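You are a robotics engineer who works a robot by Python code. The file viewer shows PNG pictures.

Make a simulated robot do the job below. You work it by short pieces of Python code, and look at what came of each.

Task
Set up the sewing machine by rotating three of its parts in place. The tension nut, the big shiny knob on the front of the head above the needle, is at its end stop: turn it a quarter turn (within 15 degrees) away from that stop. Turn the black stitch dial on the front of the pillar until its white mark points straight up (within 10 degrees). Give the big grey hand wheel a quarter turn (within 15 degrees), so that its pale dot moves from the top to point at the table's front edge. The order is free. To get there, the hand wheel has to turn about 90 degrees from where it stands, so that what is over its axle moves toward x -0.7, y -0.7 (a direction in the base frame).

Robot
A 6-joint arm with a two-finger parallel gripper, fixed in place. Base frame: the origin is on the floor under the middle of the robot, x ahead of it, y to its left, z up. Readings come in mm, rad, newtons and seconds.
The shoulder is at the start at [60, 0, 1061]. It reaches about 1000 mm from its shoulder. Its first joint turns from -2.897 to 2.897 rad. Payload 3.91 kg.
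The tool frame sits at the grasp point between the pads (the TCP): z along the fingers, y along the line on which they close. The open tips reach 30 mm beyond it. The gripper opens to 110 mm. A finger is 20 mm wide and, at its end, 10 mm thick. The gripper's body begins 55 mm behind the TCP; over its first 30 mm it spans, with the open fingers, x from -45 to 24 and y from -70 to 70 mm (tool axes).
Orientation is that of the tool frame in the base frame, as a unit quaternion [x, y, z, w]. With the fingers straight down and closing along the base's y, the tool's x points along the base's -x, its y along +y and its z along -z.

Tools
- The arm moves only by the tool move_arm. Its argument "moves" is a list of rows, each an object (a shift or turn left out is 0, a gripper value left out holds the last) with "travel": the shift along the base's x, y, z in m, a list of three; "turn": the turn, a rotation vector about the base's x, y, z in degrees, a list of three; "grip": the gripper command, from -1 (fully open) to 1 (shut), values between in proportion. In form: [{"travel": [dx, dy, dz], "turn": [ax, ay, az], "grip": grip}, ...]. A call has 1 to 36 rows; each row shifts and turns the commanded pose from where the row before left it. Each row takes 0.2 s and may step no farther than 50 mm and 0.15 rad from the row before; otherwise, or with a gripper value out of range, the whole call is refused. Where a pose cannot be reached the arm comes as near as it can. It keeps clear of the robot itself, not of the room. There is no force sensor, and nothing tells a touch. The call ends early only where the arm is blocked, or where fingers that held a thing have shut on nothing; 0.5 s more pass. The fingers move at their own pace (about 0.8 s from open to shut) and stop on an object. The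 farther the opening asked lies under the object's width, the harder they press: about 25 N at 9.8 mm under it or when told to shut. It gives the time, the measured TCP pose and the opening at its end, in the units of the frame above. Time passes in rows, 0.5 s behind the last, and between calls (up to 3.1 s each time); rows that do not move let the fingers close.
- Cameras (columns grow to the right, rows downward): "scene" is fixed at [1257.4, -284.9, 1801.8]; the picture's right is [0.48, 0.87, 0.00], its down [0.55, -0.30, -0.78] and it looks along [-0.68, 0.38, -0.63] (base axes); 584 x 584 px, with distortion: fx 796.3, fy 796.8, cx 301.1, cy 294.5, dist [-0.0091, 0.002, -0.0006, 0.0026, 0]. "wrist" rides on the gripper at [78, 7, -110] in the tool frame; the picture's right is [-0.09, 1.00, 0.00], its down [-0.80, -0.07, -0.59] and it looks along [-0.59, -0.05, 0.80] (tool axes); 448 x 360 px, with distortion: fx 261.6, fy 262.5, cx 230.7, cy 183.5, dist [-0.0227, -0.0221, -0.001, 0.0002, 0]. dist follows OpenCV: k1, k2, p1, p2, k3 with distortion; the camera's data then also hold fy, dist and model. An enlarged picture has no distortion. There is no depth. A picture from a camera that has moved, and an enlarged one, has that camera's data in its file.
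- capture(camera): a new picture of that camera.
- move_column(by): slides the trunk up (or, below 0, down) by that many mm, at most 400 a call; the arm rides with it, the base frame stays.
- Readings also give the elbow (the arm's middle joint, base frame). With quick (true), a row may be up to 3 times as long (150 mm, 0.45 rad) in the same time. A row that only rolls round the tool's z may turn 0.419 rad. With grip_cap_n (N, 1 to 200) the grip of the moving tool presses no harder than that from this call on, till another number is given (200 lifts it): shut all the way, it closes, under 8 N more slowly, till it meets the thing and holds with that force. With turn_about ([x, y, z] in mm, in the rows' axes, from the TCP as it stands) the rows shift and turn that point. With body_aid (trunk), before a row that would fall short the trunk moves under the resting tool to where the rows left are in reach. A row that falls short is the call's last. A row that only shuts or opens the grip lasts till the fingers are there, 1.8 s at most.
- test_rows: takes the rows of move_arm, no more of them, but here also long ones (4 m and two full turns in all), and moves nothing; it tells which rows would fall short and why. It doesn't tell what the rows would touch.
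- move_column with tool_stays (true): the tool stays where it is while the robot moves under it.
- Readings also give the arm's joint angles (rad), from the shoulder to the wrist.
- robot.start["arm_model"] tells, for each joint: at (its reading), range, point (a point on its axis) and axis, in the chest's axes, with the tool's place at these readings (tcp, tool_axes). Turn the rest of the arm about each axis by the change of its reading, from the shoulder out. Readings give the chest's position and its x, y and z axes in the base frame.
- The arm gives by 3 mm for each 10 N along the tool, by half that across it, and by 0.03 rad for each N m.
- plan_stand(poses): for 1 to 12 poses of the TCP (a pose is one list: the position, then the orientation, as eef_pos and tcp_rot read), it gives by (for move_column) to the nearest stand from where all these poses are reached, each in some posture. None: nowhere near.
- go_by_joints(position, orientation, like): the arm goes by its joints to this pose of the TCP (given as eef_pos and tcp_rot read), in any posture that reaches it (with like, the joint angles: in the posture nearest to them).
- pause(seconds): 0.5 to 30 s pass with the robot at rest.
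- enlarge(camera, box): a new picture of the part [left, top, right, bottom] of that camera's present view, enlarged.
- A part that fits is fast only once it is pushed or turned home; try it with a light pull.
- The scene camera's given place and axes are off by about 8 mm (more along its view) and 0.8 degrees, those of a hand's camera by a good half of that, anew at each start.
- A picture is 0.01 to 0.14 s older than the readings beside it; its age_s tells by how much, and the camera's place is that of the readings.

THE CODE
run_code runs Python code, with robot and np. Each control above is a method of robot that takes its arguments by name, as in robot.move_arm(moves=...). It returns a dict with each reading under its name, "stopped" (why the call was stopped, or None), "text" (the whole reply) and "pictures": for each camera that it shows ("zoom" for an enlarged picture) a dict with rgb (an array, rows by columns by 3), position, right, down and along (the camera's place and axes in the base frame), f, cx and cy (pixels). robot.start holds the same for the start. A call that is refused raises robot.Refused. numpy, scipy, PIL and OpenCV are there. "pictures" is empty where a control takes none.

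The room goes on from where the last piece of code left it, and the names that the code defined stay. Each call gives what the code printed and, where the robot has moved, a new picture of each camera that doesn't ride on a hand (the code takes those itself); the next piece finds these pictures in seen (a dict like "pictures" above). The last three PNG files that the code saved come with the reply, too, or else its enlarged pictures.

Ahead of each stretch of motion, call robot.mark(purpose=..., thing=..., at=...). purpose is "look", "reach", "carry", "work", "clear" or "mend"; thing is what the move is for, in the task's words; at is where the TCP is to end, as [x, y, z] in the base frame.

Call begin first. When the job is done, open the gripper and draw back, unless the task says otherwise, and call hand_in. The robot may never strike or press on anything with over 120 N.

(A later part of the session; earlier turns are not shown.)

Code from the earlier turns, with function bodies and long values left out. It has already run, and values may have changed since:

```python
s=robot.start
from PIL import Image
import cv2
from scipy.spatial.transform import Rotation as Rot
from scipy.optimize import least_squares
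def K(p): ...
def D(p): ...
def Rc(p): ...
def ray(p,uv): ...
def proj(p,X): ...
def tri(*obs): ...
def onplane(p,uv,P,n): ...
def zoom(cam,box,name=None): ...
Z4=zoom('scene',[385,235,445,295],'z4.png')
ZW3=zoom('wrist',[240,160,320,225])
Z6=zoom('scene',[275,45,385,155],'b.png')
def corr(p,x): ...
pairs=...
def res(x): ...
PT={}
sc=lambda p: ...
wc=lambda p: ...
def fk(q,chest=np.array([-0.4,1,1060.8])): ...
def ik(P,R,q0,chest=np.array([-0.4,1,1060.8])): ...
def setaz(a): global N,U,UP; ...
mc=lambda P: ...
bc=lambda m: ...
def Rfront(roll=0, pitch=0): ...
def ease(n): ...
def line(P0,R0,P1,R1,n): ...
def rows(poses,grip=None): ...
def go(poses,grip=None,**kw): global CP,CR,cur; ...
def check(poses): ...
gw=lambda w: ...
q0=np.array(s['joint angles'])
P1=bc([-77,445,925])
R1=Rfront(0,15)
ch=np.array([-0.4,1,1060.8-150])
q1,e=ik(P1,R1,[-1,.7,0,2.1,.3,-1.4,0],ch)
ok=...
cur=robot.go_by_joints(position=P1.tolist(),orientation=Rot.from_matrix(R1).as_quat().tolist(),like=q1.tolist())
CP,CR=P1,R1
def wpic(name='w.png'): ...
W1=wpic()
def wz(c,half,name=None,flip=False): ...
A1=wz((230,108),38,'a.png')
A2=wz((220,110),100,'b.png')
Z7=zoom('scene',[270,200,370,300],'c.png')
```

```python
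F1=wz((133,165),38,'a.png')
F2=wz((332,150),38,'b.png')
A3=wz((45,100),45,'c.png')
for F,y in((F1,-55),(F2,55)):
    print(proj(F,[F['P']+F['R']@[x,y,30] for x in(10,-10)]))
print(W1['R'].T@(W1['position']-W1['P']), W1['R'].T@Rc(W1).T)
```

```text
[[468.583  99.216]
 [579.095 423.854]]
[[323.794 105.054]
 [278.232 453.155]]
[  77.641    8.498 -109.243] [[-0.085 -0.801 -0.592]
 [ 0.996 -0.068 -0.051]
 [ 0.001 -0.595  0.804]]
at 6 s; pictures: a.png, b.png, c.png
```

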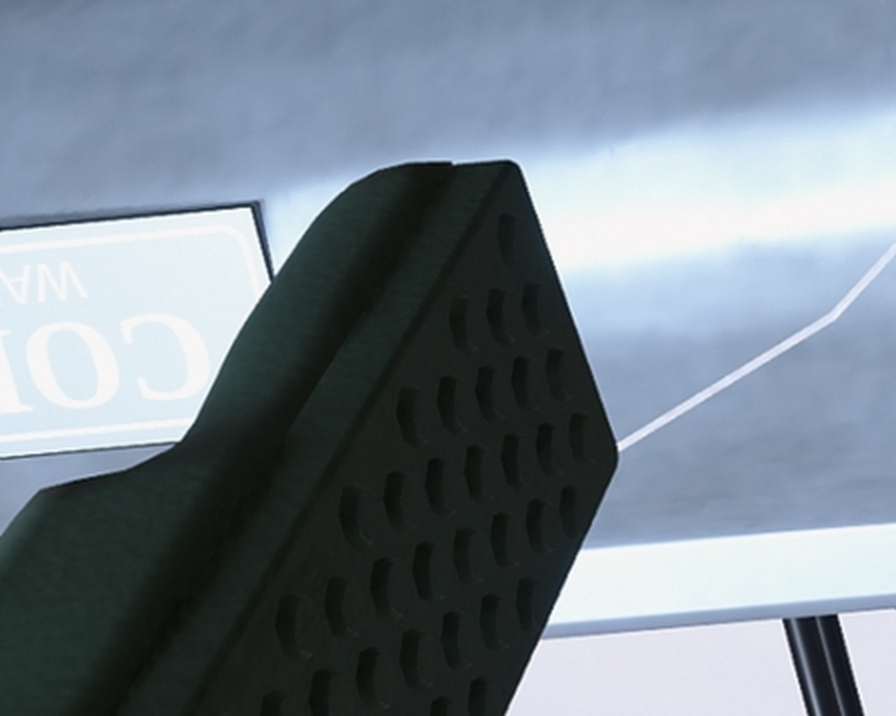

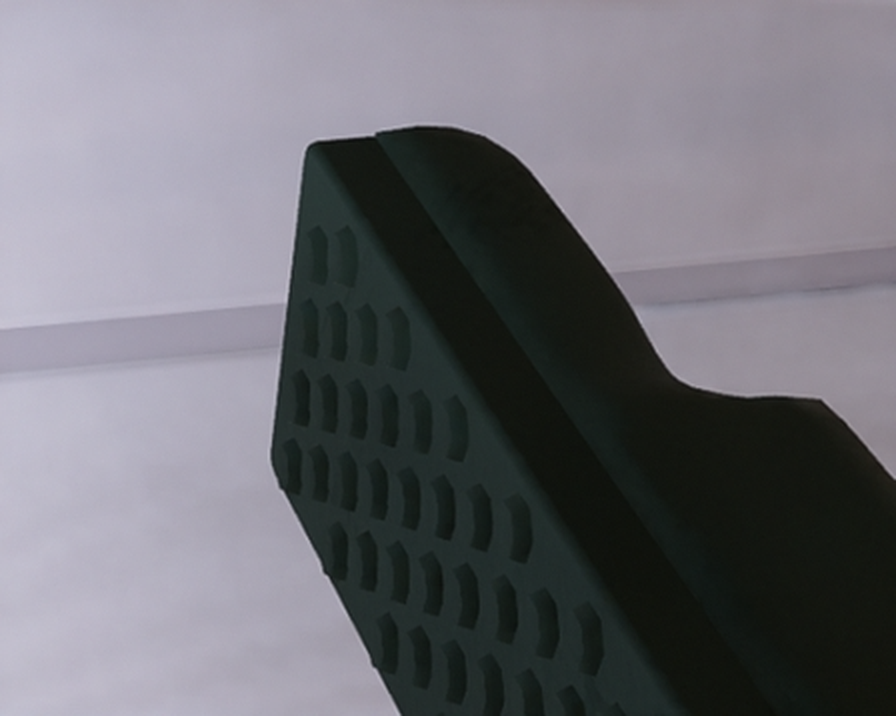

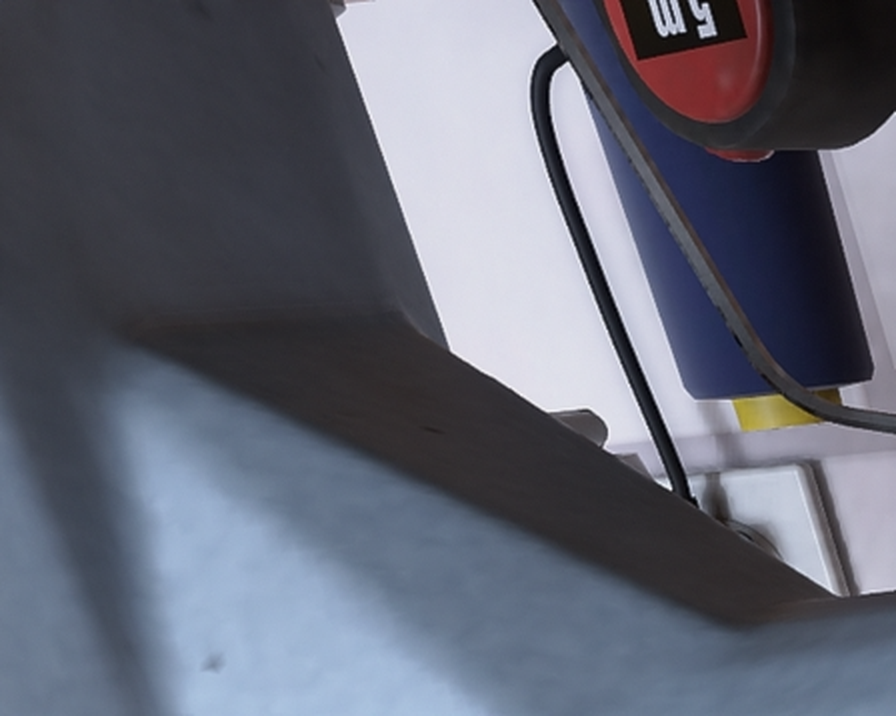

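```python
MR=W1['R'].T@Rc(W1).T; MP=np.array([78.2,7.3,-110.1])
def wcor(p,x):
    q=dict(p);R=Rc(p).T;R2=R@Rot.from_rotvec(np.radians(x[:3])).as_matrix()
    q['right'],q['down'],q['along']=R2.T;q['position']=np.array(p['position'])+R@x[3:6];return q
def intool(p):
    q=dict(p);q['right'],q['down'],q['along']=MR.T;q['position']=MP;return q
isS=lambda p:p['position'][2]>1700
OBS={k:list(v) for k,v in pairs.items()}
OBS['nut'].append((A1,(451,230)));OBS['black'].append((A1,(483,561)))
OBS['guide'].append((A2,(301,493)));OBS['guide2'].append((A1,(466,692)))
OBS['s1']=[(ZW3,(188,192.5)),(A1,(229,431))];OBS['s2']=[(ZW3,(162,214)),(A1,(97,439))]
OBS['loop']=[(ZW3,(251,65)),(A1,(680,182))]
OBS['guardc']=[(ZW3,(235,17)),(A2,(543,92))]
loose={'bedFL','m1','m2','m3','bedFR','m4','guide','guide2','loop','guardc'}
FO=[(F1,(518,158),1,-55),(F1,(621,457),-1,-55),(F2,(309,142),1,55),(F2,(270,462),-1,55)]
SO=[(Z6,(161,500),np.array([160.8,407.6,1154.2]),Rot.from_quat(s['tcp_rot']).as_matrix(),-1,-55),
    (Z7,(521,206),W1['P'],W1['R'],-1,55),(Z7,(501,264),W1['P'],W1['R'],1,55),(Z7,(446,421),W1['P'],W1['R'],-1,-55)]
vk=lambda p:tuple(np.round(p['position'],0))
def ba(show=True):
    global XS,XW,PT,VW
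    keys=list(OBS);views=sorted({vk(p) for k in keys for p,_ in OBS[k] if not isS(p)})
    nv=len(views)
    def cam(p,x):
        if isS(p):return corr(p,x[:6])
        i=views.index(vk(p));return wcor(p,x[6:12]+x[14+6*i:20+6*i])
    def e(p,uv,X):
        o,d=ray(p,uv);v=(X-o)-d*((X-o)@d);return np.array([v@p['right'],v@p['down']])
    def f(x):
        r=[x[:3]/.5,x[3:6]/6,x[6:9]/.3,x[9:12]/3,[(x[12]-9.7)/.4,(x[13]-30)/.3]]
        for i in range(nv):r+=[x[14+6*i:17+6*i]/.08,x[17+6*i:20+6*i]/.4]
        for j,k in enumerate(keys):
            X=x[14+6*nv+3*j:][:3]
            for p,uv in OBS[k]:r.append(e(cam(p,x),uv,X)/(1.5 if k in loose else .4 if isS(p) else .25))
        for p,uv,sx,y in FO:r.append(e(wcor(intool(p),x[6:12]),uv,np.array([sx*x[12],y,x[13]]))/.2)
        for p,uv,P,R,sx,y in SO:r.append(e(cam(p,x),uv,P+R@[sx*x[12],y,x[13]])/1.)
        return np.concatenate(r)
    x0=np.r_[np.zeros(12),9.7,30,np.zeros(6*nv),np.concatenate([tri(*OBS[k])[0] for k in keys])]
    so=least_squares(f,x0);x=so.x;XS,XW=x[:6],x[6:12];VW={v:x[14+6*i:20+6*i] for i,v in enumerate(views)}
    print('cost',so.cost,len(so.fun)-len(x),'S',XS,'W',XW,x[12:14])
    for j,k in enumerate(keys):
        PT[k]=x[14+6*nv+3*j:][:3]
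        if show:print(k,mc(PT[k]).round(1),[round(float(np.linalg.norm(e(cam(p,x),uv,PT[k]))),1) for p,uv in OBS[k]])
def C(p):return corr(p,XS) if isS(p) else wcor(p,XW+VW.get(vk(p),0))
ba()
def nutpose(roll,depth,ctr=None,off=3):
    R=Rfront(roll);c=PT['nut'] if ctr is None else ctr
    return c+N*(depth-30)+R[:,0]*off,R
P2,R2=nutpose(45,-25)
path=line(CP,CR,P2,R2,9);check(path)
```

```text
cost 24.805202701502797 38 S [ 0.004 -0.639 -0.741  2.737  2.314  2.686] W [ 0.242 -0.113  0.631  0.45  -0.792 -3.146] [ 9.575 30.099]
bedFL [-167.5  538.6  760.4] [1.6, 1.6]
m1 [158.4 471.3 758.8] [0.5, 0.5]
m2 [129.5 476.6 759.1] [1.7, 1.7]
m3 [ 56.3 507.  759.5] [0.3, 0.3]
bedFR [300.  535.4 756.1] [0.1, 0.1]
m4 [-97.8 494.8 759.4] [1.3, 1.3]
black [-78.4 576.  914.1] [0.1, 0.3, 0.1]
nut [-78.1 581.5 888. ] [0.1, 0.4, 0.1]
guide [-27.3 590.6 927.4] [0.5, 0.8, 0.9]
guide2 [-76.  580.4 926.1] [0.2, 0.3, 0.4]
s1 [-56.3 596.8 903.9] [0.0, 0.0]
s2 [-44.4 596.8 903.4] [0.1, 0.1]
loop [-97.4 587.7 886.4] [0.1, 0.1]
guardc [-92.8 594.2 845.9] [0.4, 0.4]
[-77. 449. 923.] [-1.48  0.39  0.    2.15  0.9  -0.89 -0.43] 0.0 wrist [-76. 251. 973.] elbow [ -32.  133. 1328.]
[-78. 458. 919.] [-1.47  0.44  0.    2.15  0.83 -0.94 -0.28] 0.0 wrist [-75. 258. 964.] elbow [ -44.  149. 1322.]
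[-78. 469. 913.] [-1.45  0.5   0.    2.14  0.77 -1.   -0.11] 0.0 wrist [-73. 268. 951.] elbow [ -57.  170. 1313.]
[-78. 480. 908.] [-1.44  0.56  0.    2.13  0.71 -1.06  0.05] 0.0 wrist [-73. 278. 939.] elbow [ -68.  189. 1303.]
[-79. 491. 903.] [-1.42  0.61  0.    2.12  0.67 -1.13  0.19] 0.0 wrist [-74. 288. 926.] elbow [ -79.  208. 1292.]
[-79. 502. 897.] [-1.41  0.67  0.    2.09  0.65 -1.18  0.33] 0.0 wrist [-75. 298. 913.] elbow [ -88.  226. 1281.]
[-80. 513. 892.] [-1.4   0.72  0.    2.07  0.63 -1.24  0.45] 0.0 wrist [-77. 308. 901.] elbow [ -96.  243. 1269.]
[-80. 522. 888.] [-1.39  0.76  0.    2.04  0.62 -1.27  0.55] 0.0 wrist [-79. 317. 891.] elbow [-101.  255. 1259.]
[-80. 526. 886.] [-1.38  0.77  0.    2.03  0.61 -1.29  0.59] 0.0 wrist [-80. 321. 886.] elbow [-104.  261. 1255.]
every row is in reach
at 6 s; pictures: scene
```

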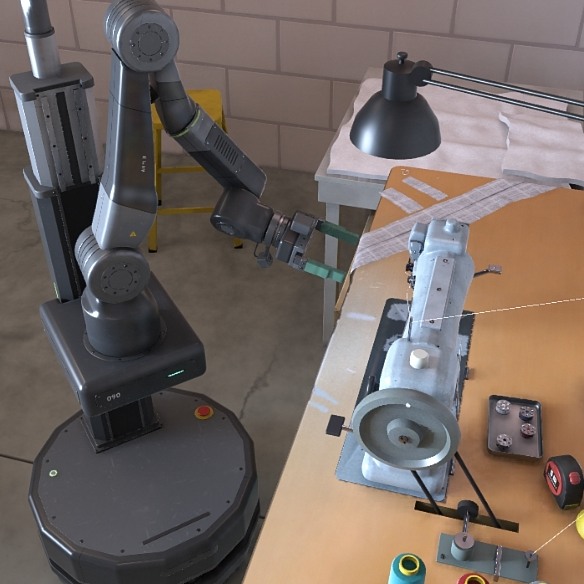

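```python
robot.mark(purpose='reach',thing='tension nut',at=P2.tolist())
go(path,gw(26))
W2=wpic('w.png')
c=proj(C(W2),PT['nut'])[0];print(c)
B1=wz(c+[0,12],48,'a.png')
Z8=zoom('scene',[365,245,435,315],'b.png')
print(proj(C(B1),[PT[k] for k in('nut','black','s1','s2','loop')]))
print(W2['R'].T@(W2['position']-W2['P']), W2['R'].T@Rc(W2).T)
```

```text
t: 8.4
eef_pos: [312.0, 432.8, 884.7]
tcp_rot: [-0.004, 0.709, 0.5, 0.498]
grip_width: 25.5
joint angles: [-1.384, 0.773, 0.0, 2.033, 0.618, -1.292, 0.59]
elbow: [108.2, 259.0, 1255.4]
joints allow a turn about the tool's z of: [2.269, -3.491]
trunk travel left (down, up): [-326.0, 214.0]
chest position: [-0.9, 1.3, 911.6]
chest axes: [[1.0, 0.0, 0.0001], [0.0, 1.0, -0.0015], [-0.0001, 0.0015, 1.0]]
err [-0.576  0.916 -1.131] [-0.269 -0.208 -0.061]
[229.723 142.072]
[[445.382 248.22 ]
 [707.023 471.111]
 [427.069 444.446]
 [339.296 529.617]
 [595.754  16.537]]
[  78.574    7.874 -109.612] [[-0.087 -0.8   -0.594]
 [ 0.996 -0.071 -0.051]
 [-0.001 -0.596  0.803]]
at 8 s; pictures: scene, w.png, a.png, b.png
```

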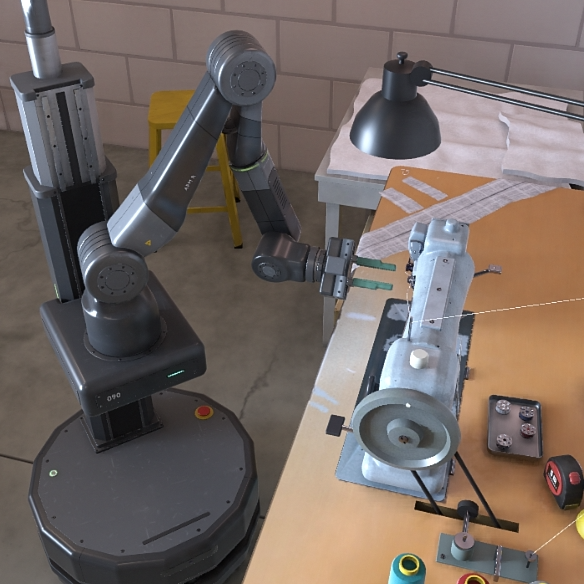

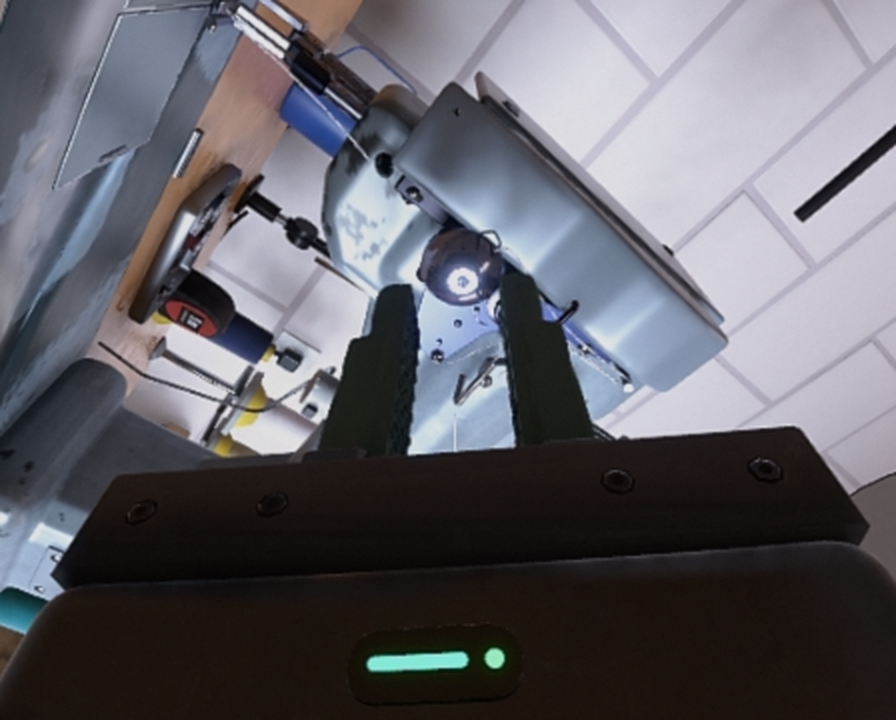

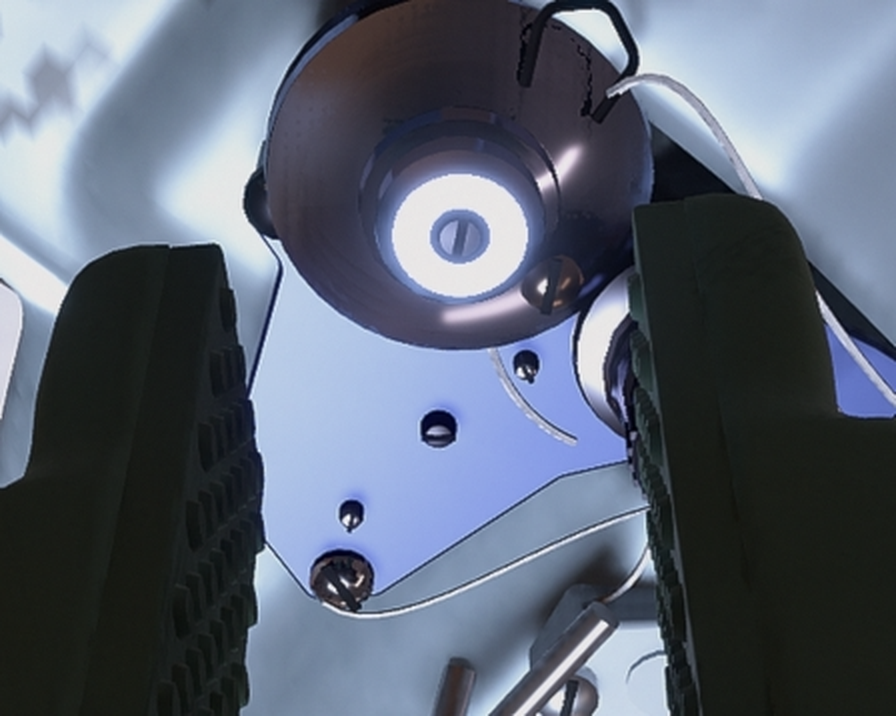

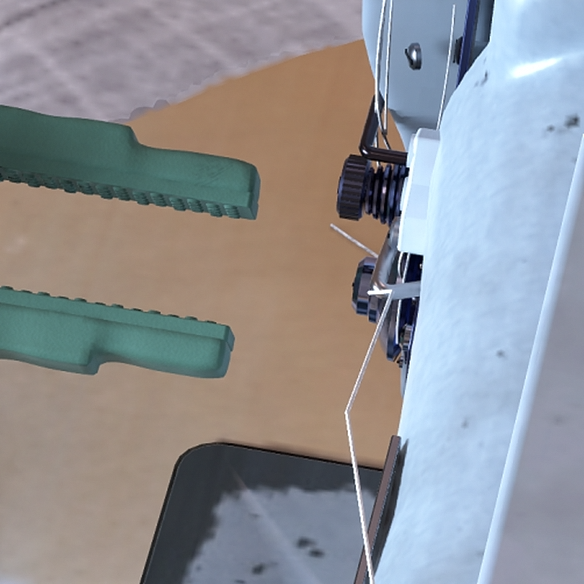

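```python
OBS['nut'].append((B1,(460,236)));OBS['s1'].append((B1,(438,428)));OBS['s2'].append((B1,(351,514)))
OBS['brass']=[(A1,(455,357)),(B1,(553,284))];OBS['s3']=[(A1,(36,487)),(B1,(341,578)),(ZW3,(150.5,231))]
loose|={'brass'}
FO+=[(B1,(220,243),1,-12.8),(B1,(633,207),1,12.8)]
for y in(12.8,-12.8):print(proj(C(Z8),[W2['P']+W2['R']@[x,y,30] for x in(9.6,-9.6)]))
ba()
def circ(c,ax,r,n=60):
    a=np.cross(ax,UP);a/=np.linalg.norm(a);b=np.cross(a,ax);t=np.linspace(0,2*np.pi,n)
    return c+r*(np.outer(np.cos(t),a)+np.outer(np.sin(t),b))
def over(p,curves,name,k=1):
    im=cv2.resize(p['rgb'],None,fx=k,fy=k,interpolation=cv2.INTER_CUBIC)
    cols=[(255,0,0),(0,255,0),(255,255,0),(0,255,255),(255,0,255),(255,128,0)]
    for i,cu in enumerate(curves):
        for u in proj(C(p),cu):cv2.circle(im,tuple(int(round((v+.5)*k-.5)) for v in u),1,cols[i%6],-1)
    if name:Image.fromarray(im).save(name)
    return im
cs=[circ(PT['nut']+N*d,N,r) for d,r in((0,5.4),(1.8,7.0),(7,8),(12.5,16.2))]+[circ(PT['black']+N*d,N,r) for d,r in((1,7.5),(6,7.5))]
a=over(B1,cs,None);b=over(ZW3,cs,None,2);Image.fromarray(np.hstack([a[:500,200:750],b[:500,200:750]])).save('a.png')
over(A1,cs,'b.png');Image.fromarray(over(Z4,cs,None,2)[500:1168,300:800]).save('c.png')
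```

```text
[[261.179 221.872]
 [256.311 209.434]]
[[240.824 332.919]
 [235.69  321.874]]
cost 36.243874187467746 52 S [ 0.14  -0.738 -0.616  3.404  2.492  3.414] W [ 0.159  0.022  0.647  0.092 -1.085 -2.966] [ 9.548 30.112]
bedFL [-168.1  539.4  760.6] [1.7, 1.7]
m1 [157.9 472.7 758.4] [0.4, 0.4]
m2 [129.1 478.  758.8] [1.7, 1.6]
m3 [ 55.7 508.3 759.4] [0.4, 0.4]
bedFR [299.5 537.1 755.8] [0.1, 0.1]
m4 [-98.3 495.7 759.3] [1.1, 1.1]
black [-79.  576.6 914.4] [0.1, 0.3, 0.1]
nut [-78.8 582.1 888.3] [0.2, 0.4, 0.0, 0.1]
guide [-28.  591.3 927.7] [0.4, 0.8, 0.8]
guide2 [-76.7 581.  926.4] [0.3, 0.3, 0.4]
s1 [-57.  597.6 904.1] [0.1, 0.1, 0.1]
s2 [-45.1 597.6 903.7] [0.2, 0.1, 0.1]
loop [-98.1 588.4 886.7] [0.0, 0.0]
guardc [-93.4 595.1 846.1] [0.4, 0.4]
brass [-77.9 587.9 898.8] [0.1, 0.1]
s3 [-39.2 597.3 907.3] [0.1, 0.1, 0.0]
at 8 s; pictures: a.png, b.png, c.png
```

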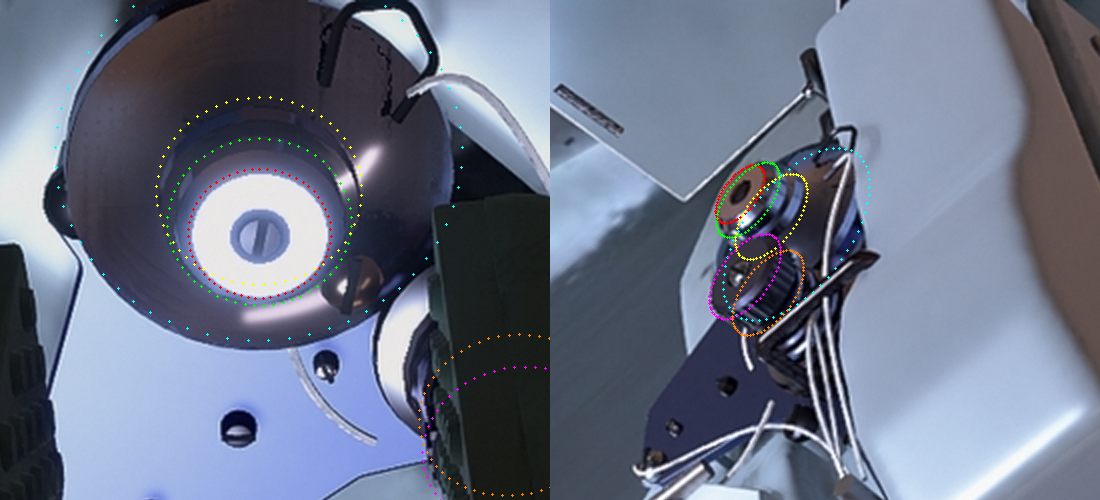

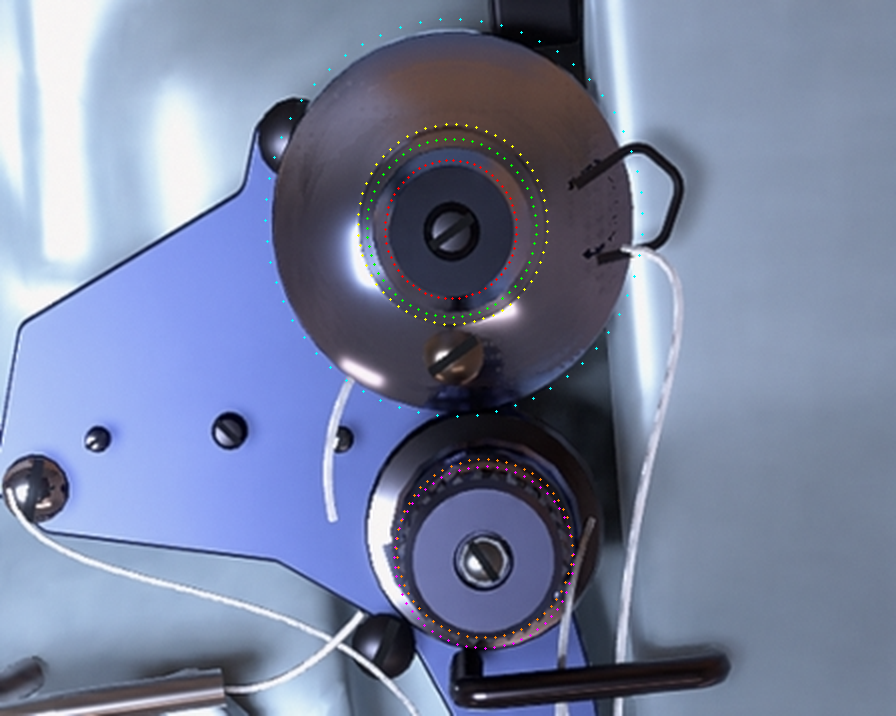

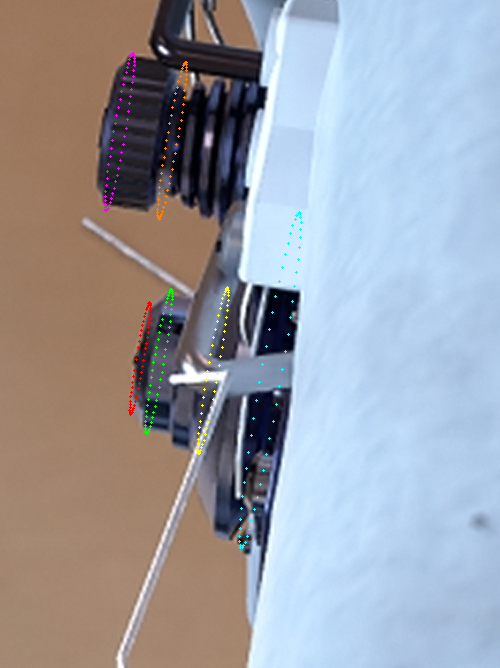

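```python
def toolpose(p):
    q=wcor(p,VW.get(vk(p),np.zeros(6)));R=Rc(q).T@MR.T;return q['position']-R@MP,R
Pt,Rt=toolpose(W2);bias=Pt-CP;print('bias',mc(bias),'nut in tool',Rt.T@(PT['nut']-Pt))
assert np.linalg.norm(bias)<3
NC=PT['nut']-bias
P3,R3=nutpose(45,5.3,NC)
robot.mark(purpose='reach',thing='tension nut',at=P3.tolist())
go(line(CP,CR,P3,R3,5),gw(22))
W3=wpic(None)
B2=wz((230,160),48,'a.png')
Z9=zoom('scene',[380,245,440,305],'b.png')
Pt,Rt=toolpose(W3);print('nut in tool',Rt.T@(PT['nut']-Pt),proj(C(B2),[PT['nut'],PT['s1']]))
```

```text
bias [-0.653  0.986 -0.857] nut in tool [-3.869  0.993 54.624]
t: 9.6
eef_pos: [329.6, 451.9, 886.4]
tcp_rot: [-0.007, 0.708, 0.501, 0.498]
grip_width: 22.3
joint angles: [-1.34, 0.775, 0.0, 1.97, 0.583, -1.232, 0.567]
elbow: [119.7, 257.5, 1252.8]
joints allow a turn about the tool's z of: [2.443, -3.491]
trunk travel left (down, up): [-326.0, 214.0]
chest position: [-1.4, 0.8, 911.6]
chest axes: [[1.0, 0.0002, 0.0006], [-0.0002, 1.0, -0.0011], [-0.0006, 0.0011, 1.0]]
err [-1.429 -3.051 -0.65 ] [-0.131 -0.395  0.239]
nut in tool [-2.274 -1.312 28.502] [[425.612 340.839]
 [406.398 535.045]]
at 10 s; pictures: scene, a.png, b.png
```

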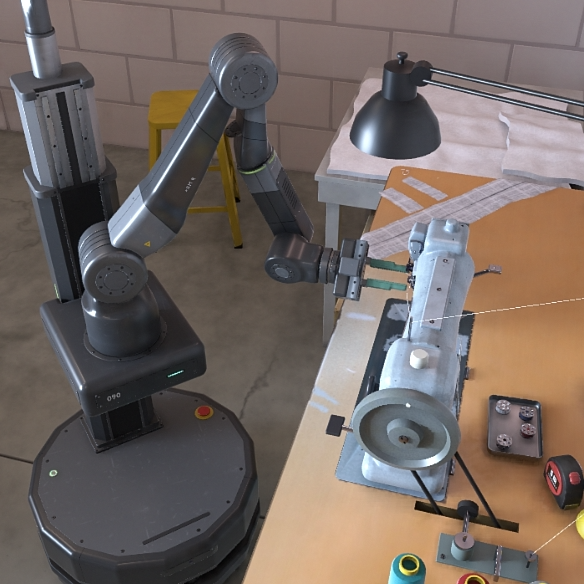

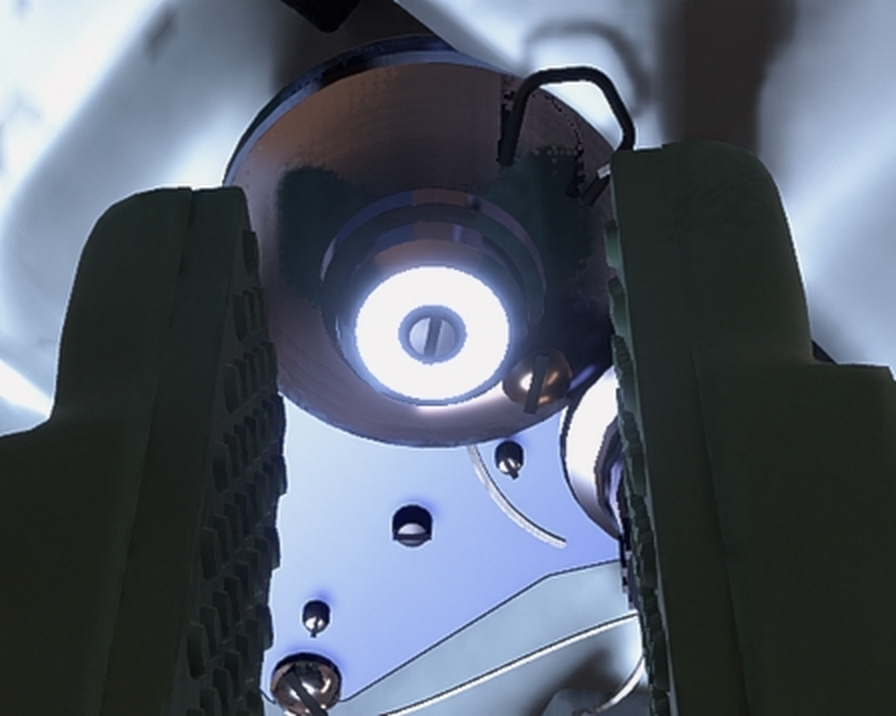

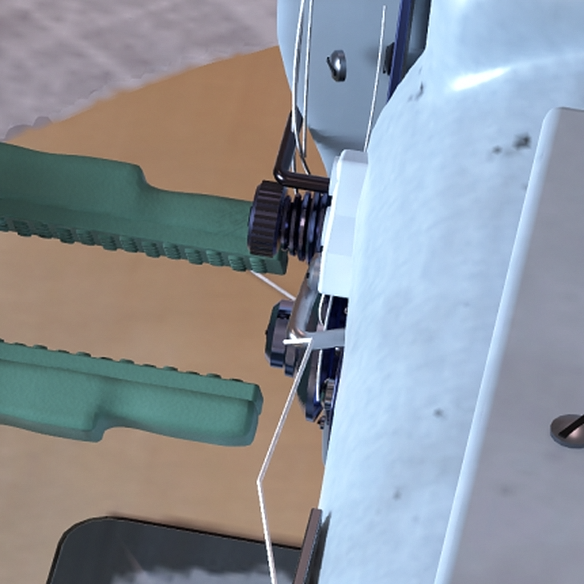

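```python
OBS['nut'].append((B2,(433,333)));OBS['s1'].append((B2,(412,525)));OBS['s2'].append((B2,(316,616)));OBS['s3'].append((B2,(306,683)))
FO+=[(B2,(243,186),1,-11.15),(B2,(610,151),1,11.15)]
ba(False);print(mc(PT['nut']))
for W,Pc,Rcm in((W1,P1,R1),(W2,P2,R2),(W3,P3,R3)):
    Pt,Rt=toolpose(W);R_=Rc(W).T@MR.T
    print('cam-based',mc(W['position']-R_@MP-Pc),np.degrees(mc(Rot.from_matrix(R_@Rcm.T).as_rotvec())),'eef',mc(W['P']-Pc),np.degrees(mc(Rot.from_matrix(W['R']@Rcm.T).as_rotvec())),'BA',mc(Pt-Pc),Rt.T@(PT['nut']-Pt))
W3b=wpic('w.png');print(W3b['P'],W3['P'])
B3=wz((240,150),90,'a.png')
qq,e=ik(P3,R3,cur['joint angles'],np.array([-1,1,911.6]));print(qq,cur['joint angles'])
qq,e=ik(P2,R2,cur['joint angles'],np.array([-1,1,911.6]));print(qq,[-1.384, 0.773, 0.0, 2.033, 0.618, -1.292, 0.59])
```

```text
cost 50.627513996291846 64 S [ 0.196 -0.779 -0.563  3.829  2.505  3.809] W [ 0.121  0.073  0.661 -0.035 -1.224 -2.756] [ 9.547 30.109]
[-78.946 582.368 888.46 ]
cam-based [-0.646  0.72  -0.379] [-0.128  0.27   0.025] eef [ 0.551 -0.253 -0.7  ] [-0.128  0.27   0.025] BA [-0.667  0.822 -0.918] [ -1.423   1.046 141.111]
cam-based [-1.199  1.282 -0.78 ] [-0.113 -0.127 -0.05 ] eef [-0.576  0.916 -1.131] [-0.269 -0.208 -0.061] BA [-0.884  1.13  -0.864] [-4.031  1.056 54.772]
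cam-based [-1.029 -2.82   0.65 ] [-0.145 -0.137  0.074] eef [-1.429 -3.051 -0.65 ] [-0.131 -0.395  0.239] BA [-0.634 -3.106  0.662] [-1.934 -0.788 29.083]
[329.6 451.9 886.4] [329.6 451.9 886.4]
[-1.335  0.783  0.     1.96   0.578 -1.231  0.571] [-1.34, 0.775, 0.0, 1.97, 0.583, -1.232, 0.567]
[-1.382  0.773  0.     2.031  0.615 -1.291  0.592] [-1.384, 0.773, 0.0, 2.033, 0.618, -1.292, 0.59]
at 10 s; pictures: w.png, a.png
```

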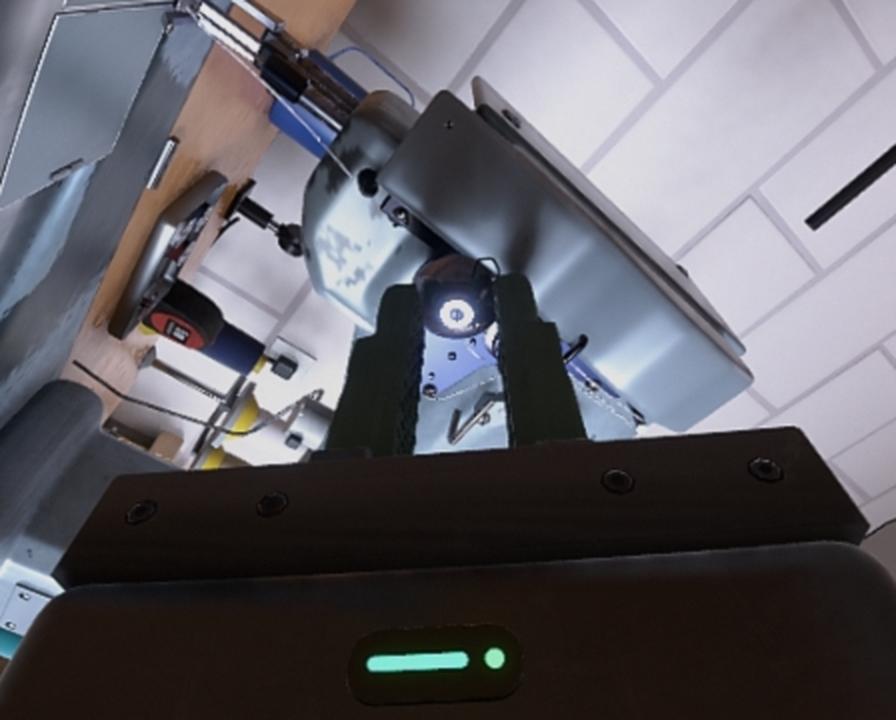

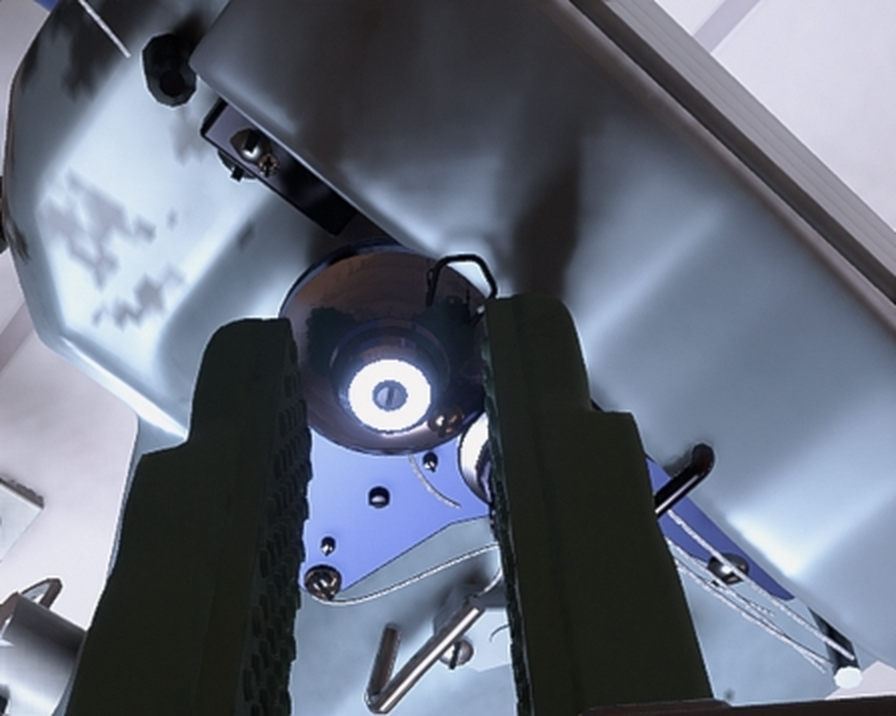

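```python
for u in((645,0),(670,105),(668,170),(680,225),(700,290),(750,405)):
    print(mc(onplane(C(ZW3),np.array(u)/2,-125*U,U)).round(1))
for u in((470,40),(505,150),(520,235),(492,320),(498,420),(570,540)):
    print('r',mc(onplane(C(ZW3),np.array(u)/2,-94.5*U,U)).round(1))
print(mc(tri((C(A2),(664,112)),(C(W3),(224.5,62.3)))[0]),mc(onplane(C(A2),(690,150),597*N,N)))
print(mc(tri((C(A2),(594,470)),(C(B3),(703,452)))[0]))
for p,pts in((A1,[(273,220),(632,215),(450,35),(450,410)]),(B2,[(430,446),(430,66),(240,200)]),(B1,[(268,170),(651,170),(470,349)])):
    for d in(9,10.5):print(d,[round(float(np.linalg.norm(onplane(C(p),u,PT['nut']+d*N,N)-PT['nut']-d*N)),1) for u in pts])
```

```text
[-125.   597.1  872.9]
[-125.   591.2  908.8]
[-125.   582.8  933.5]
[-125.   580.1  949. ]
[-125.   578.8  964.8]
[-125.   580.4  987.4]
r [-94.5 594.  850. ]
r [-94.5 594.3 883. ]
r [-94.5 591.  909.1]
r [-94.5 576.9 941.9]
r [-94.5 571.6 968.2]
r [-94.5 580.6 985.9]
[-118.457  590.81   853.245] [-124.528  597.     860.799]
[-97.956 583.73  926.354]
9 [15.3, 15.2, 15.0, 15.3]
10.5 [15.4, 15.3, 15.0, 15.5]
9 [15.0, 14.9, 14.1]
10.5 [16.0, 14.3, 14.0]
9 [15.0, 15.1, 15.0]
10.5 [15.1, 15.2, 15.9]
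at 10 s; pictures: none, as the robot has not moved
```

```python
bias=bc([-.8,1.0,-.9]);NC=PT['nut']-bias
Pa,Ra=nutpose(42,-1.5,NC);P4,R4=nutpose(42,7.0,NC)
robot.mark(purpose='mend',thing='tension nut',at=P4.tolist())
path=line(CP,CR,Pa,Ra,2)+[(Pa,Ra)]*2+line(Pa,Ra,P4,R4,3)
go(path,gw(37))
W4=wpic(None)
B4=wz((230,160),56,'a.png')
Z9=zoom('scene',[380,245,440,305],'b.png')
Pt,Rt=toolpose(W4);print('nut in tool',Rt.T@(PT['nut']-Pt),proj(C(B4),[PT['nut'],PT['s1']]))
```

```text
t: 11.2
eef_pos: [330.0, 450.4, 886.0]
tcp_rot: [-0.023, 0.705, 0.491, 0.511]
grip_width: 36.9
joint angles: [-1.34, 0.782, 0.0, 1.972, 0.576, -1.246, 0.527]
elbow: [121.2, 260.0, 1254.2]
joints allow a turn about the tool's z of: [2.443, -3.491]
trunk travel left (down, up): [-326.0, 214.0]
chest position: [-0.8, -0.1, 912.1]
chest axes: [[1.0, 0.0002, 0.0009], [-0.0002, 1.0, -0.0006], [-0.0009, 0.0006, 1.0]]
err [-0.164 -5.82  -1.131] [ 0.266 -0.012  0.225]
nut in tool [-1.617  0.104 29.6  ] [[446.324 327.358]
 [411.578 492.866]]
at 11 s; pictures: scene, a.png, b.png
```

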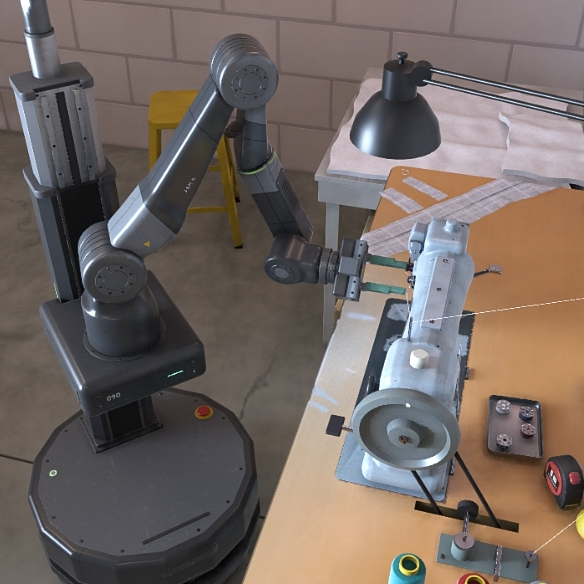

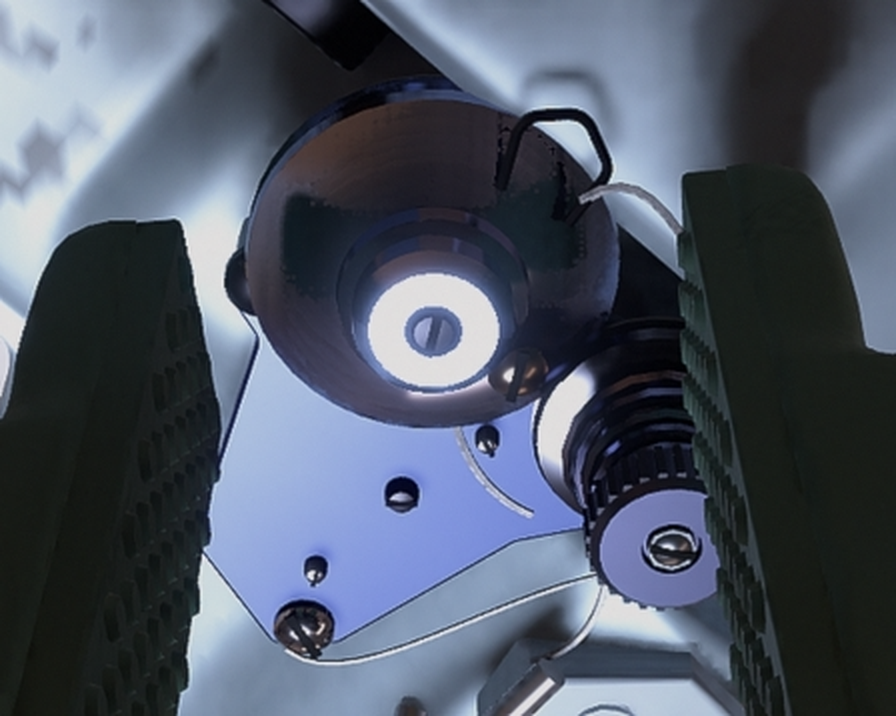

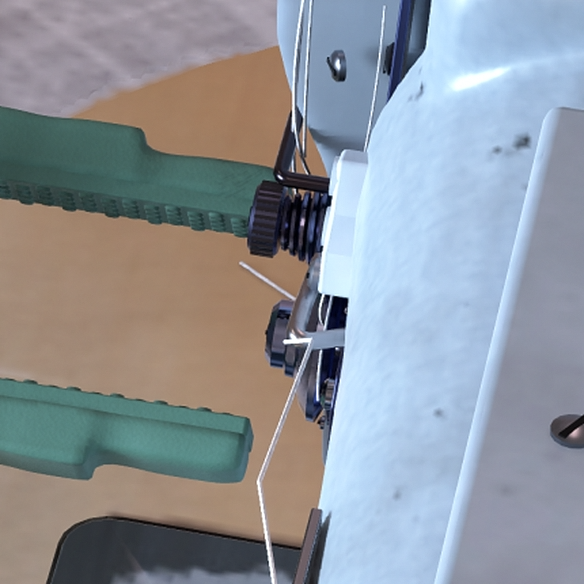

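```python
OBS['nut'].append((B4,(433,332)));OBS['s1'].append((B4,(402,495)));OBS['s2'].append((B4,(316,569)));OBS['s3'].append((B4,(304,628)));OBS['black'].append((B4,(672,549)))
FO+=[(B4,(181,219),1,-18.45),(B4,(681,172),1,18.45)]
ba(False);print(mc(PT['nut']),mc(PT['black']))
Pt,Rt=toolpose(W4);print('nut in tool',Rt.T@(PT['nut']-Pt))
def relrot(Wa,Wb):
    ga,gb=[cv2.cvtColor(W['rgb'],cv2.COLOR_RGB2GRAY) for W in(Wa,Wb)]
    m=np.zeros_like(ga);m[5:205,5:443]=255;m[125:,140:320]=0
    a=cv2.goodFeaturesToTrack(ga,150,.01,6,mask=m)
    b,st,_=cv2.calcOpticalFlowPyrLK(ga,gb,a,None,winSize=(11,11));a2,_,_=cv2.calcOpticalFlowPyrLK(gb,ga,b,None,winSize=(11,11))
    k=(st[:,0]>0)&(np.linalg.norm(a-a2,axis=2)[:,0]<.3);a,b=a[k,0],b[k,0]
    A=wcor(Wa,XW);B=wcor(Wb,XW);da=np.array([ray(A,u)[1] for u in a]);db=np.array([ray(B,u)[1] for u in b]);t0=B['position']-A['position']
    far=(a[:,0]>385)|((a[:,0]-a[:,1]>215))
    def f(x):
        R=Rot.from_rotvec(np.radians(x[:3])).as_matrix();v=da-np.outer(x[6:]/1000,t0+x[3:6]);v/=np.linalg.norm(v,axis=1)[:,None]
        return np.r_[((v-db@R.T)*262/.2).ravel(),x[3:6]/.6,np.where(far,(x[6:]-.6)/.3,(x[6:]-3.5)/3)]
    so=least_squares(f,np.r_[np.zeros(6),np.ones(len(a))*2],loss='soft_l1');return so.x[:3],len(a),far.sum()
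for W,Rcm in((W3,R3),(W4,R4)):
    r,n,nf=relrot(W2,W);e=np.degrees(Rot.from_matrix(Rc(W).T@MR.T@Rcm.T).as_rotvec())-np.degrees(Rot.from_matrix(Rc(W2).T@MR.T@R2.T).as_rotvec())
    print(mc(e),mc(e+r),n,nf)
qq,e=ik(P4,R4,cur['joint angles'],np.array([-1,1,911.6]));print(np.array(cur['joint angles'])-qq)
# thread
for u in((497,165),(485,205),(478,260),(478,350),(493,470)):
    print([mc(onplane(C(ZW3),np.array(u)/2,uu*U,U)).round(1) for uu in(-97,-93,-89)])
print([mc(onplane(C(A1),u,587*N,N)).round(1) for u in((675,290),(655,450),(630,580),(621,700))])
Z10=zoom('scene',[395,215,455,275],'b.png')
B5=wz((300,165),70,'a.png')
```

```text
cost 57.680735242864635 78 S [ 0.172 -0.757 -0.581  4.472  2.219  3.968] W [ 0.073  0.016  0.65   0.156 -1.384 -2.579] [ 9.549 30.105]
[-78.63  582.437 888.417] [-78.864 577.02  914.391]
nut in tool [-1.872 -0.813 29.692]
[-0.032 -0.01   0.124] [-0.073 -0.141 -0.093] 78 2
[0.477 0.252 0.329] [0.368 0.229 0.116] 92 2
[-0.008 -0.002  0.     0.017  0.    -0.019  0.01 ]
[array([-97. , 585.9, 898.1]), array([-93. , 592.6, 887.4]), array([-89. , 599.4, 876.8])]
[array([-97. , 579.2, 914.6]), array([-93. , 585.8, 904.5]), array([-89. , 592.4, 894.3])]
[array([-97. , 573.2, 933.6]), array([-93. , 579.6, 923.9]), array([-89. , 586. , 914.3])]
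[array([-97. , 567.1, 959.3]), array([-93. , 573.4, 950.4]), array([-89. , 579.6, 941.5])]
[array([-97. , 563.3, 987. ]), array([-93. , 569.4, 978.9]), array([-89. , 575.5, 970.8])]
[array([-96.8, 587. , 895.2]), array([-94.2, 587. , 908.1]), array([-91.2, 587. , 918.9]), array([-89.6, 587. , 929.3])]
at 11 s; pictures: b.png, a.png
```

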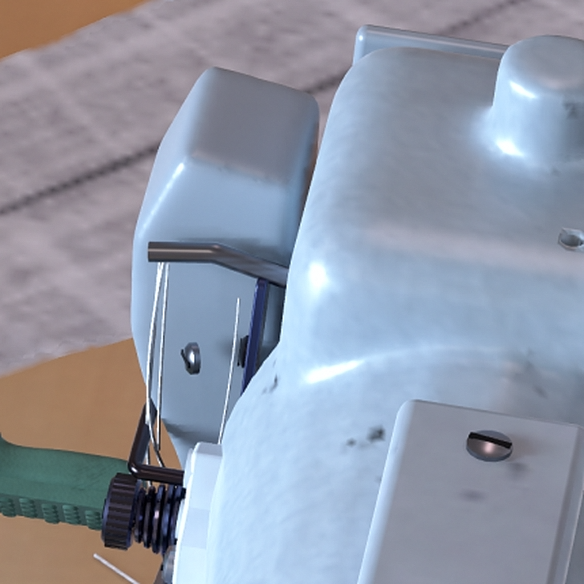

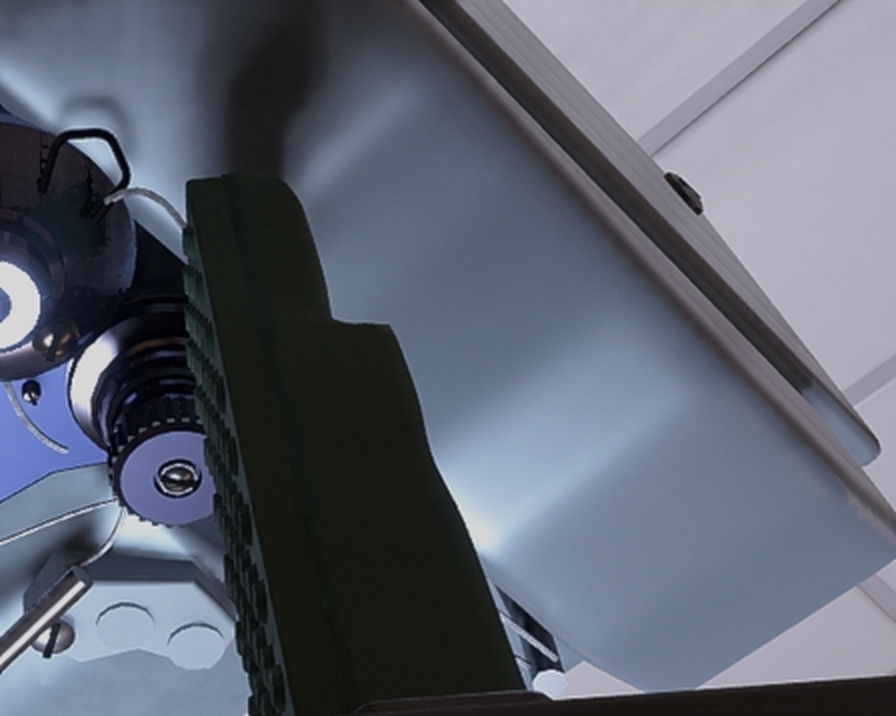

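```python
P5,R5=nutpose(42,4.5,NC)
robot.mark(purpose='mend',thing='tension nut',at=P5.tolist())
go([(P5,R5)]*4,gw(50))
W5=wpic(None)
B6=wz((230,160),66,'a.png')
Z9=zoom('scene',[380,245,440,305],'b.png')
Pt,Rt=toolpose(W5);print('nut in tool',Rt.T@(PT['nut']-Pt),proj(C(B6),[PT['nut'],PT['s1']]))
print(np.degrees(mc(Rot.from_matrix(Rt@CR.T).as_rotvec())))
```

```text
t: 12.1
eef_pos: [330.6, 447.9, 885.1]
tcp_rot: [-0.021, 0.708, 0.486, 0.512]
grip_width: 48.0
joint angles: [-1.342, 0.78, 0.0, 1.974, 0.586, -1.239, 0.518]
elbow: [122.3, 260.1, 1253.7]
joints allow a turn about the tool's z of: [2.443, -3.491]
trunk travel left (down, up): [-326.0, 214.0]
chest position: [-0.6, 0.2, 911.3]
chest axes: [[1.0, -0.0002, 0.0002], [0.0002, 1.0, -0.0007], [-0.0002, 0.0007, 1.0]]
err [ 2.017 -4.683 -2.031] [-0.193 -0.191 -0.293]
nut in tool [-1.152  1.579 30.228] [[461.871 323.136]
 [431.139 464.658]]
[-0.243 -0.169 -0.138]
at 12 s; pictures: scene, a.png, b.png
```

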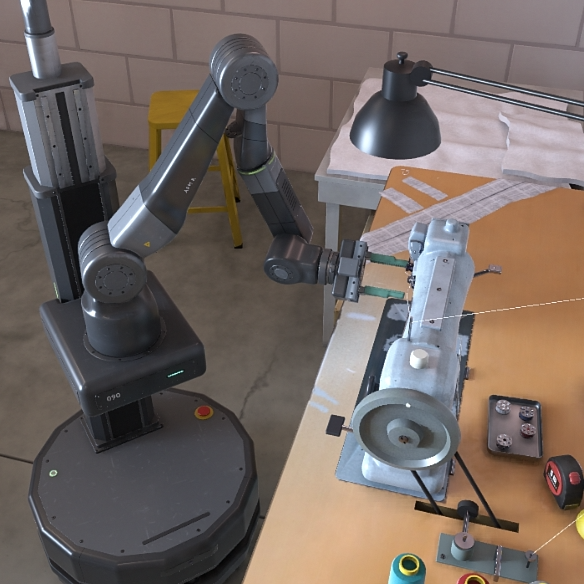

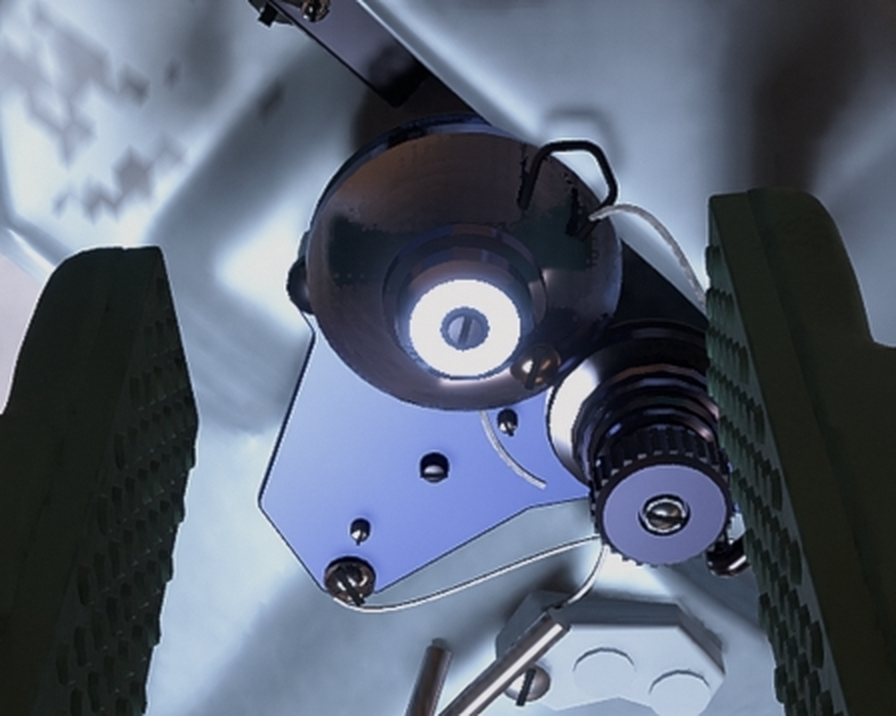

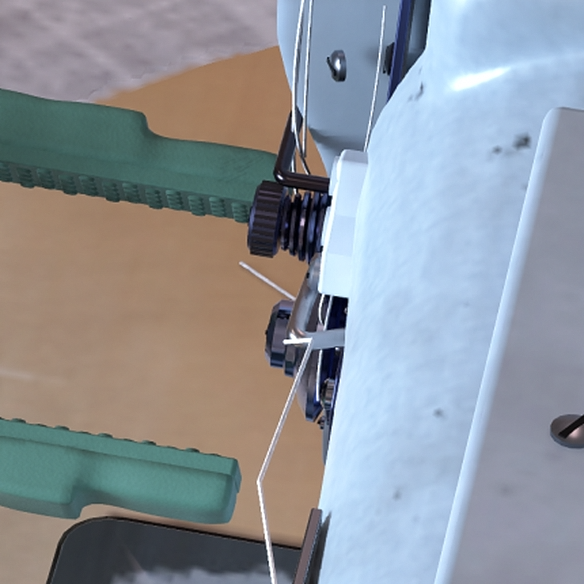

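```python
OBS['nut'].append((B6,(465,328)));OBS['s1'].append((B6,(434,467)));OBS['s2'].append((B6,(360,530)));OBS['s3'].append((B6,(350,580)));OBS['black'].append((B6,(665,514)))
ba(False);print(mc(PT['nut']),mc(PT['black']))
for W in(W3,W4,W5):
    Pt,Rt=toolpose(W);print('nut in tool',Rt.T@(PT['nut']-Pt))
NC=PT['nut']-bias
def nutpose2(roll,depth,yaw=7,off=3):
    R=Rot.from_rotvec(UP*np.radians(yaw)).as_matrix()@Rfront(roll)
    return NC+N*depth-30*R[:,2]+R[:,0]*off,R
Pa,Ra=nutpose2(42,-3,2);Pb,Rb=nutpose2(40,-3);P6,R6=nutpose2(40,3.6)
robot.mark(purpose='mend',thing='tension nut',at=P6.tolist())
path=[(Pa,Ra)]+line(Pa,Ra,Pb,Rb,3)+line(Pb,Rb,P6,R6,3)
go(path,gw(20))
W6=wpic(None)
B7=wz((230,160),48,'a.png')
Z9=zoom('scene',[380,245,440,305],'b.png')
Pt,Rt=toolpose(W6);print('nut in tool',Rt.T@(PT['nut']-Pt),proj(C(B7),[PT['nut'],PT['s1']]))
```

```text
cost 58.34523138966512 88 S [ 0.178 -0.761 -0.575  4.39   2.305  3.913] W [ 0.046  0.014  0.647  0.162 -1.464 -2.585] [ 9.551 30.107]
[-78.585 582.435 888.541] [-78.812 577.036 914.478]
nut in tool [-2.104 -0.844 29.229]
nut in tool [-1.919 -0.814 29.709]
nut in tool [-1.512  1.832 30.151]
t: 13.9
eef_pos: [336.2, 448.6, 887.9]
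tcp_rot: [-0.076, 0.704, 0.512, 0.487]
grip_width: 20.0
joint angles: [-1.274, 0.78, 0.0, 2.025, 0.375, -1.255, 0.581]
elbow: [138.0, 254.6, 1252.4]
joints allow a turn about the tool's z of: [2.443, -3.491]
trunk travel left (down, up): [-326.0, 214.0]
chest position: [-0.6, 1.2, 912.0]
chest axes: [[1.0, 0.0, 0.0], [0.0, 1.0, -0.0014], [0.0, 0.0014, 1.0]]
err [1.41  0.586 0.757] [-0.152  0.255  0.095]
nut in tool [-1.217 -1.163 25.858] [[425.326 347.892]
 [362.175 574.874]]
at 14 s; pictures: scene, a.png, b.png
```

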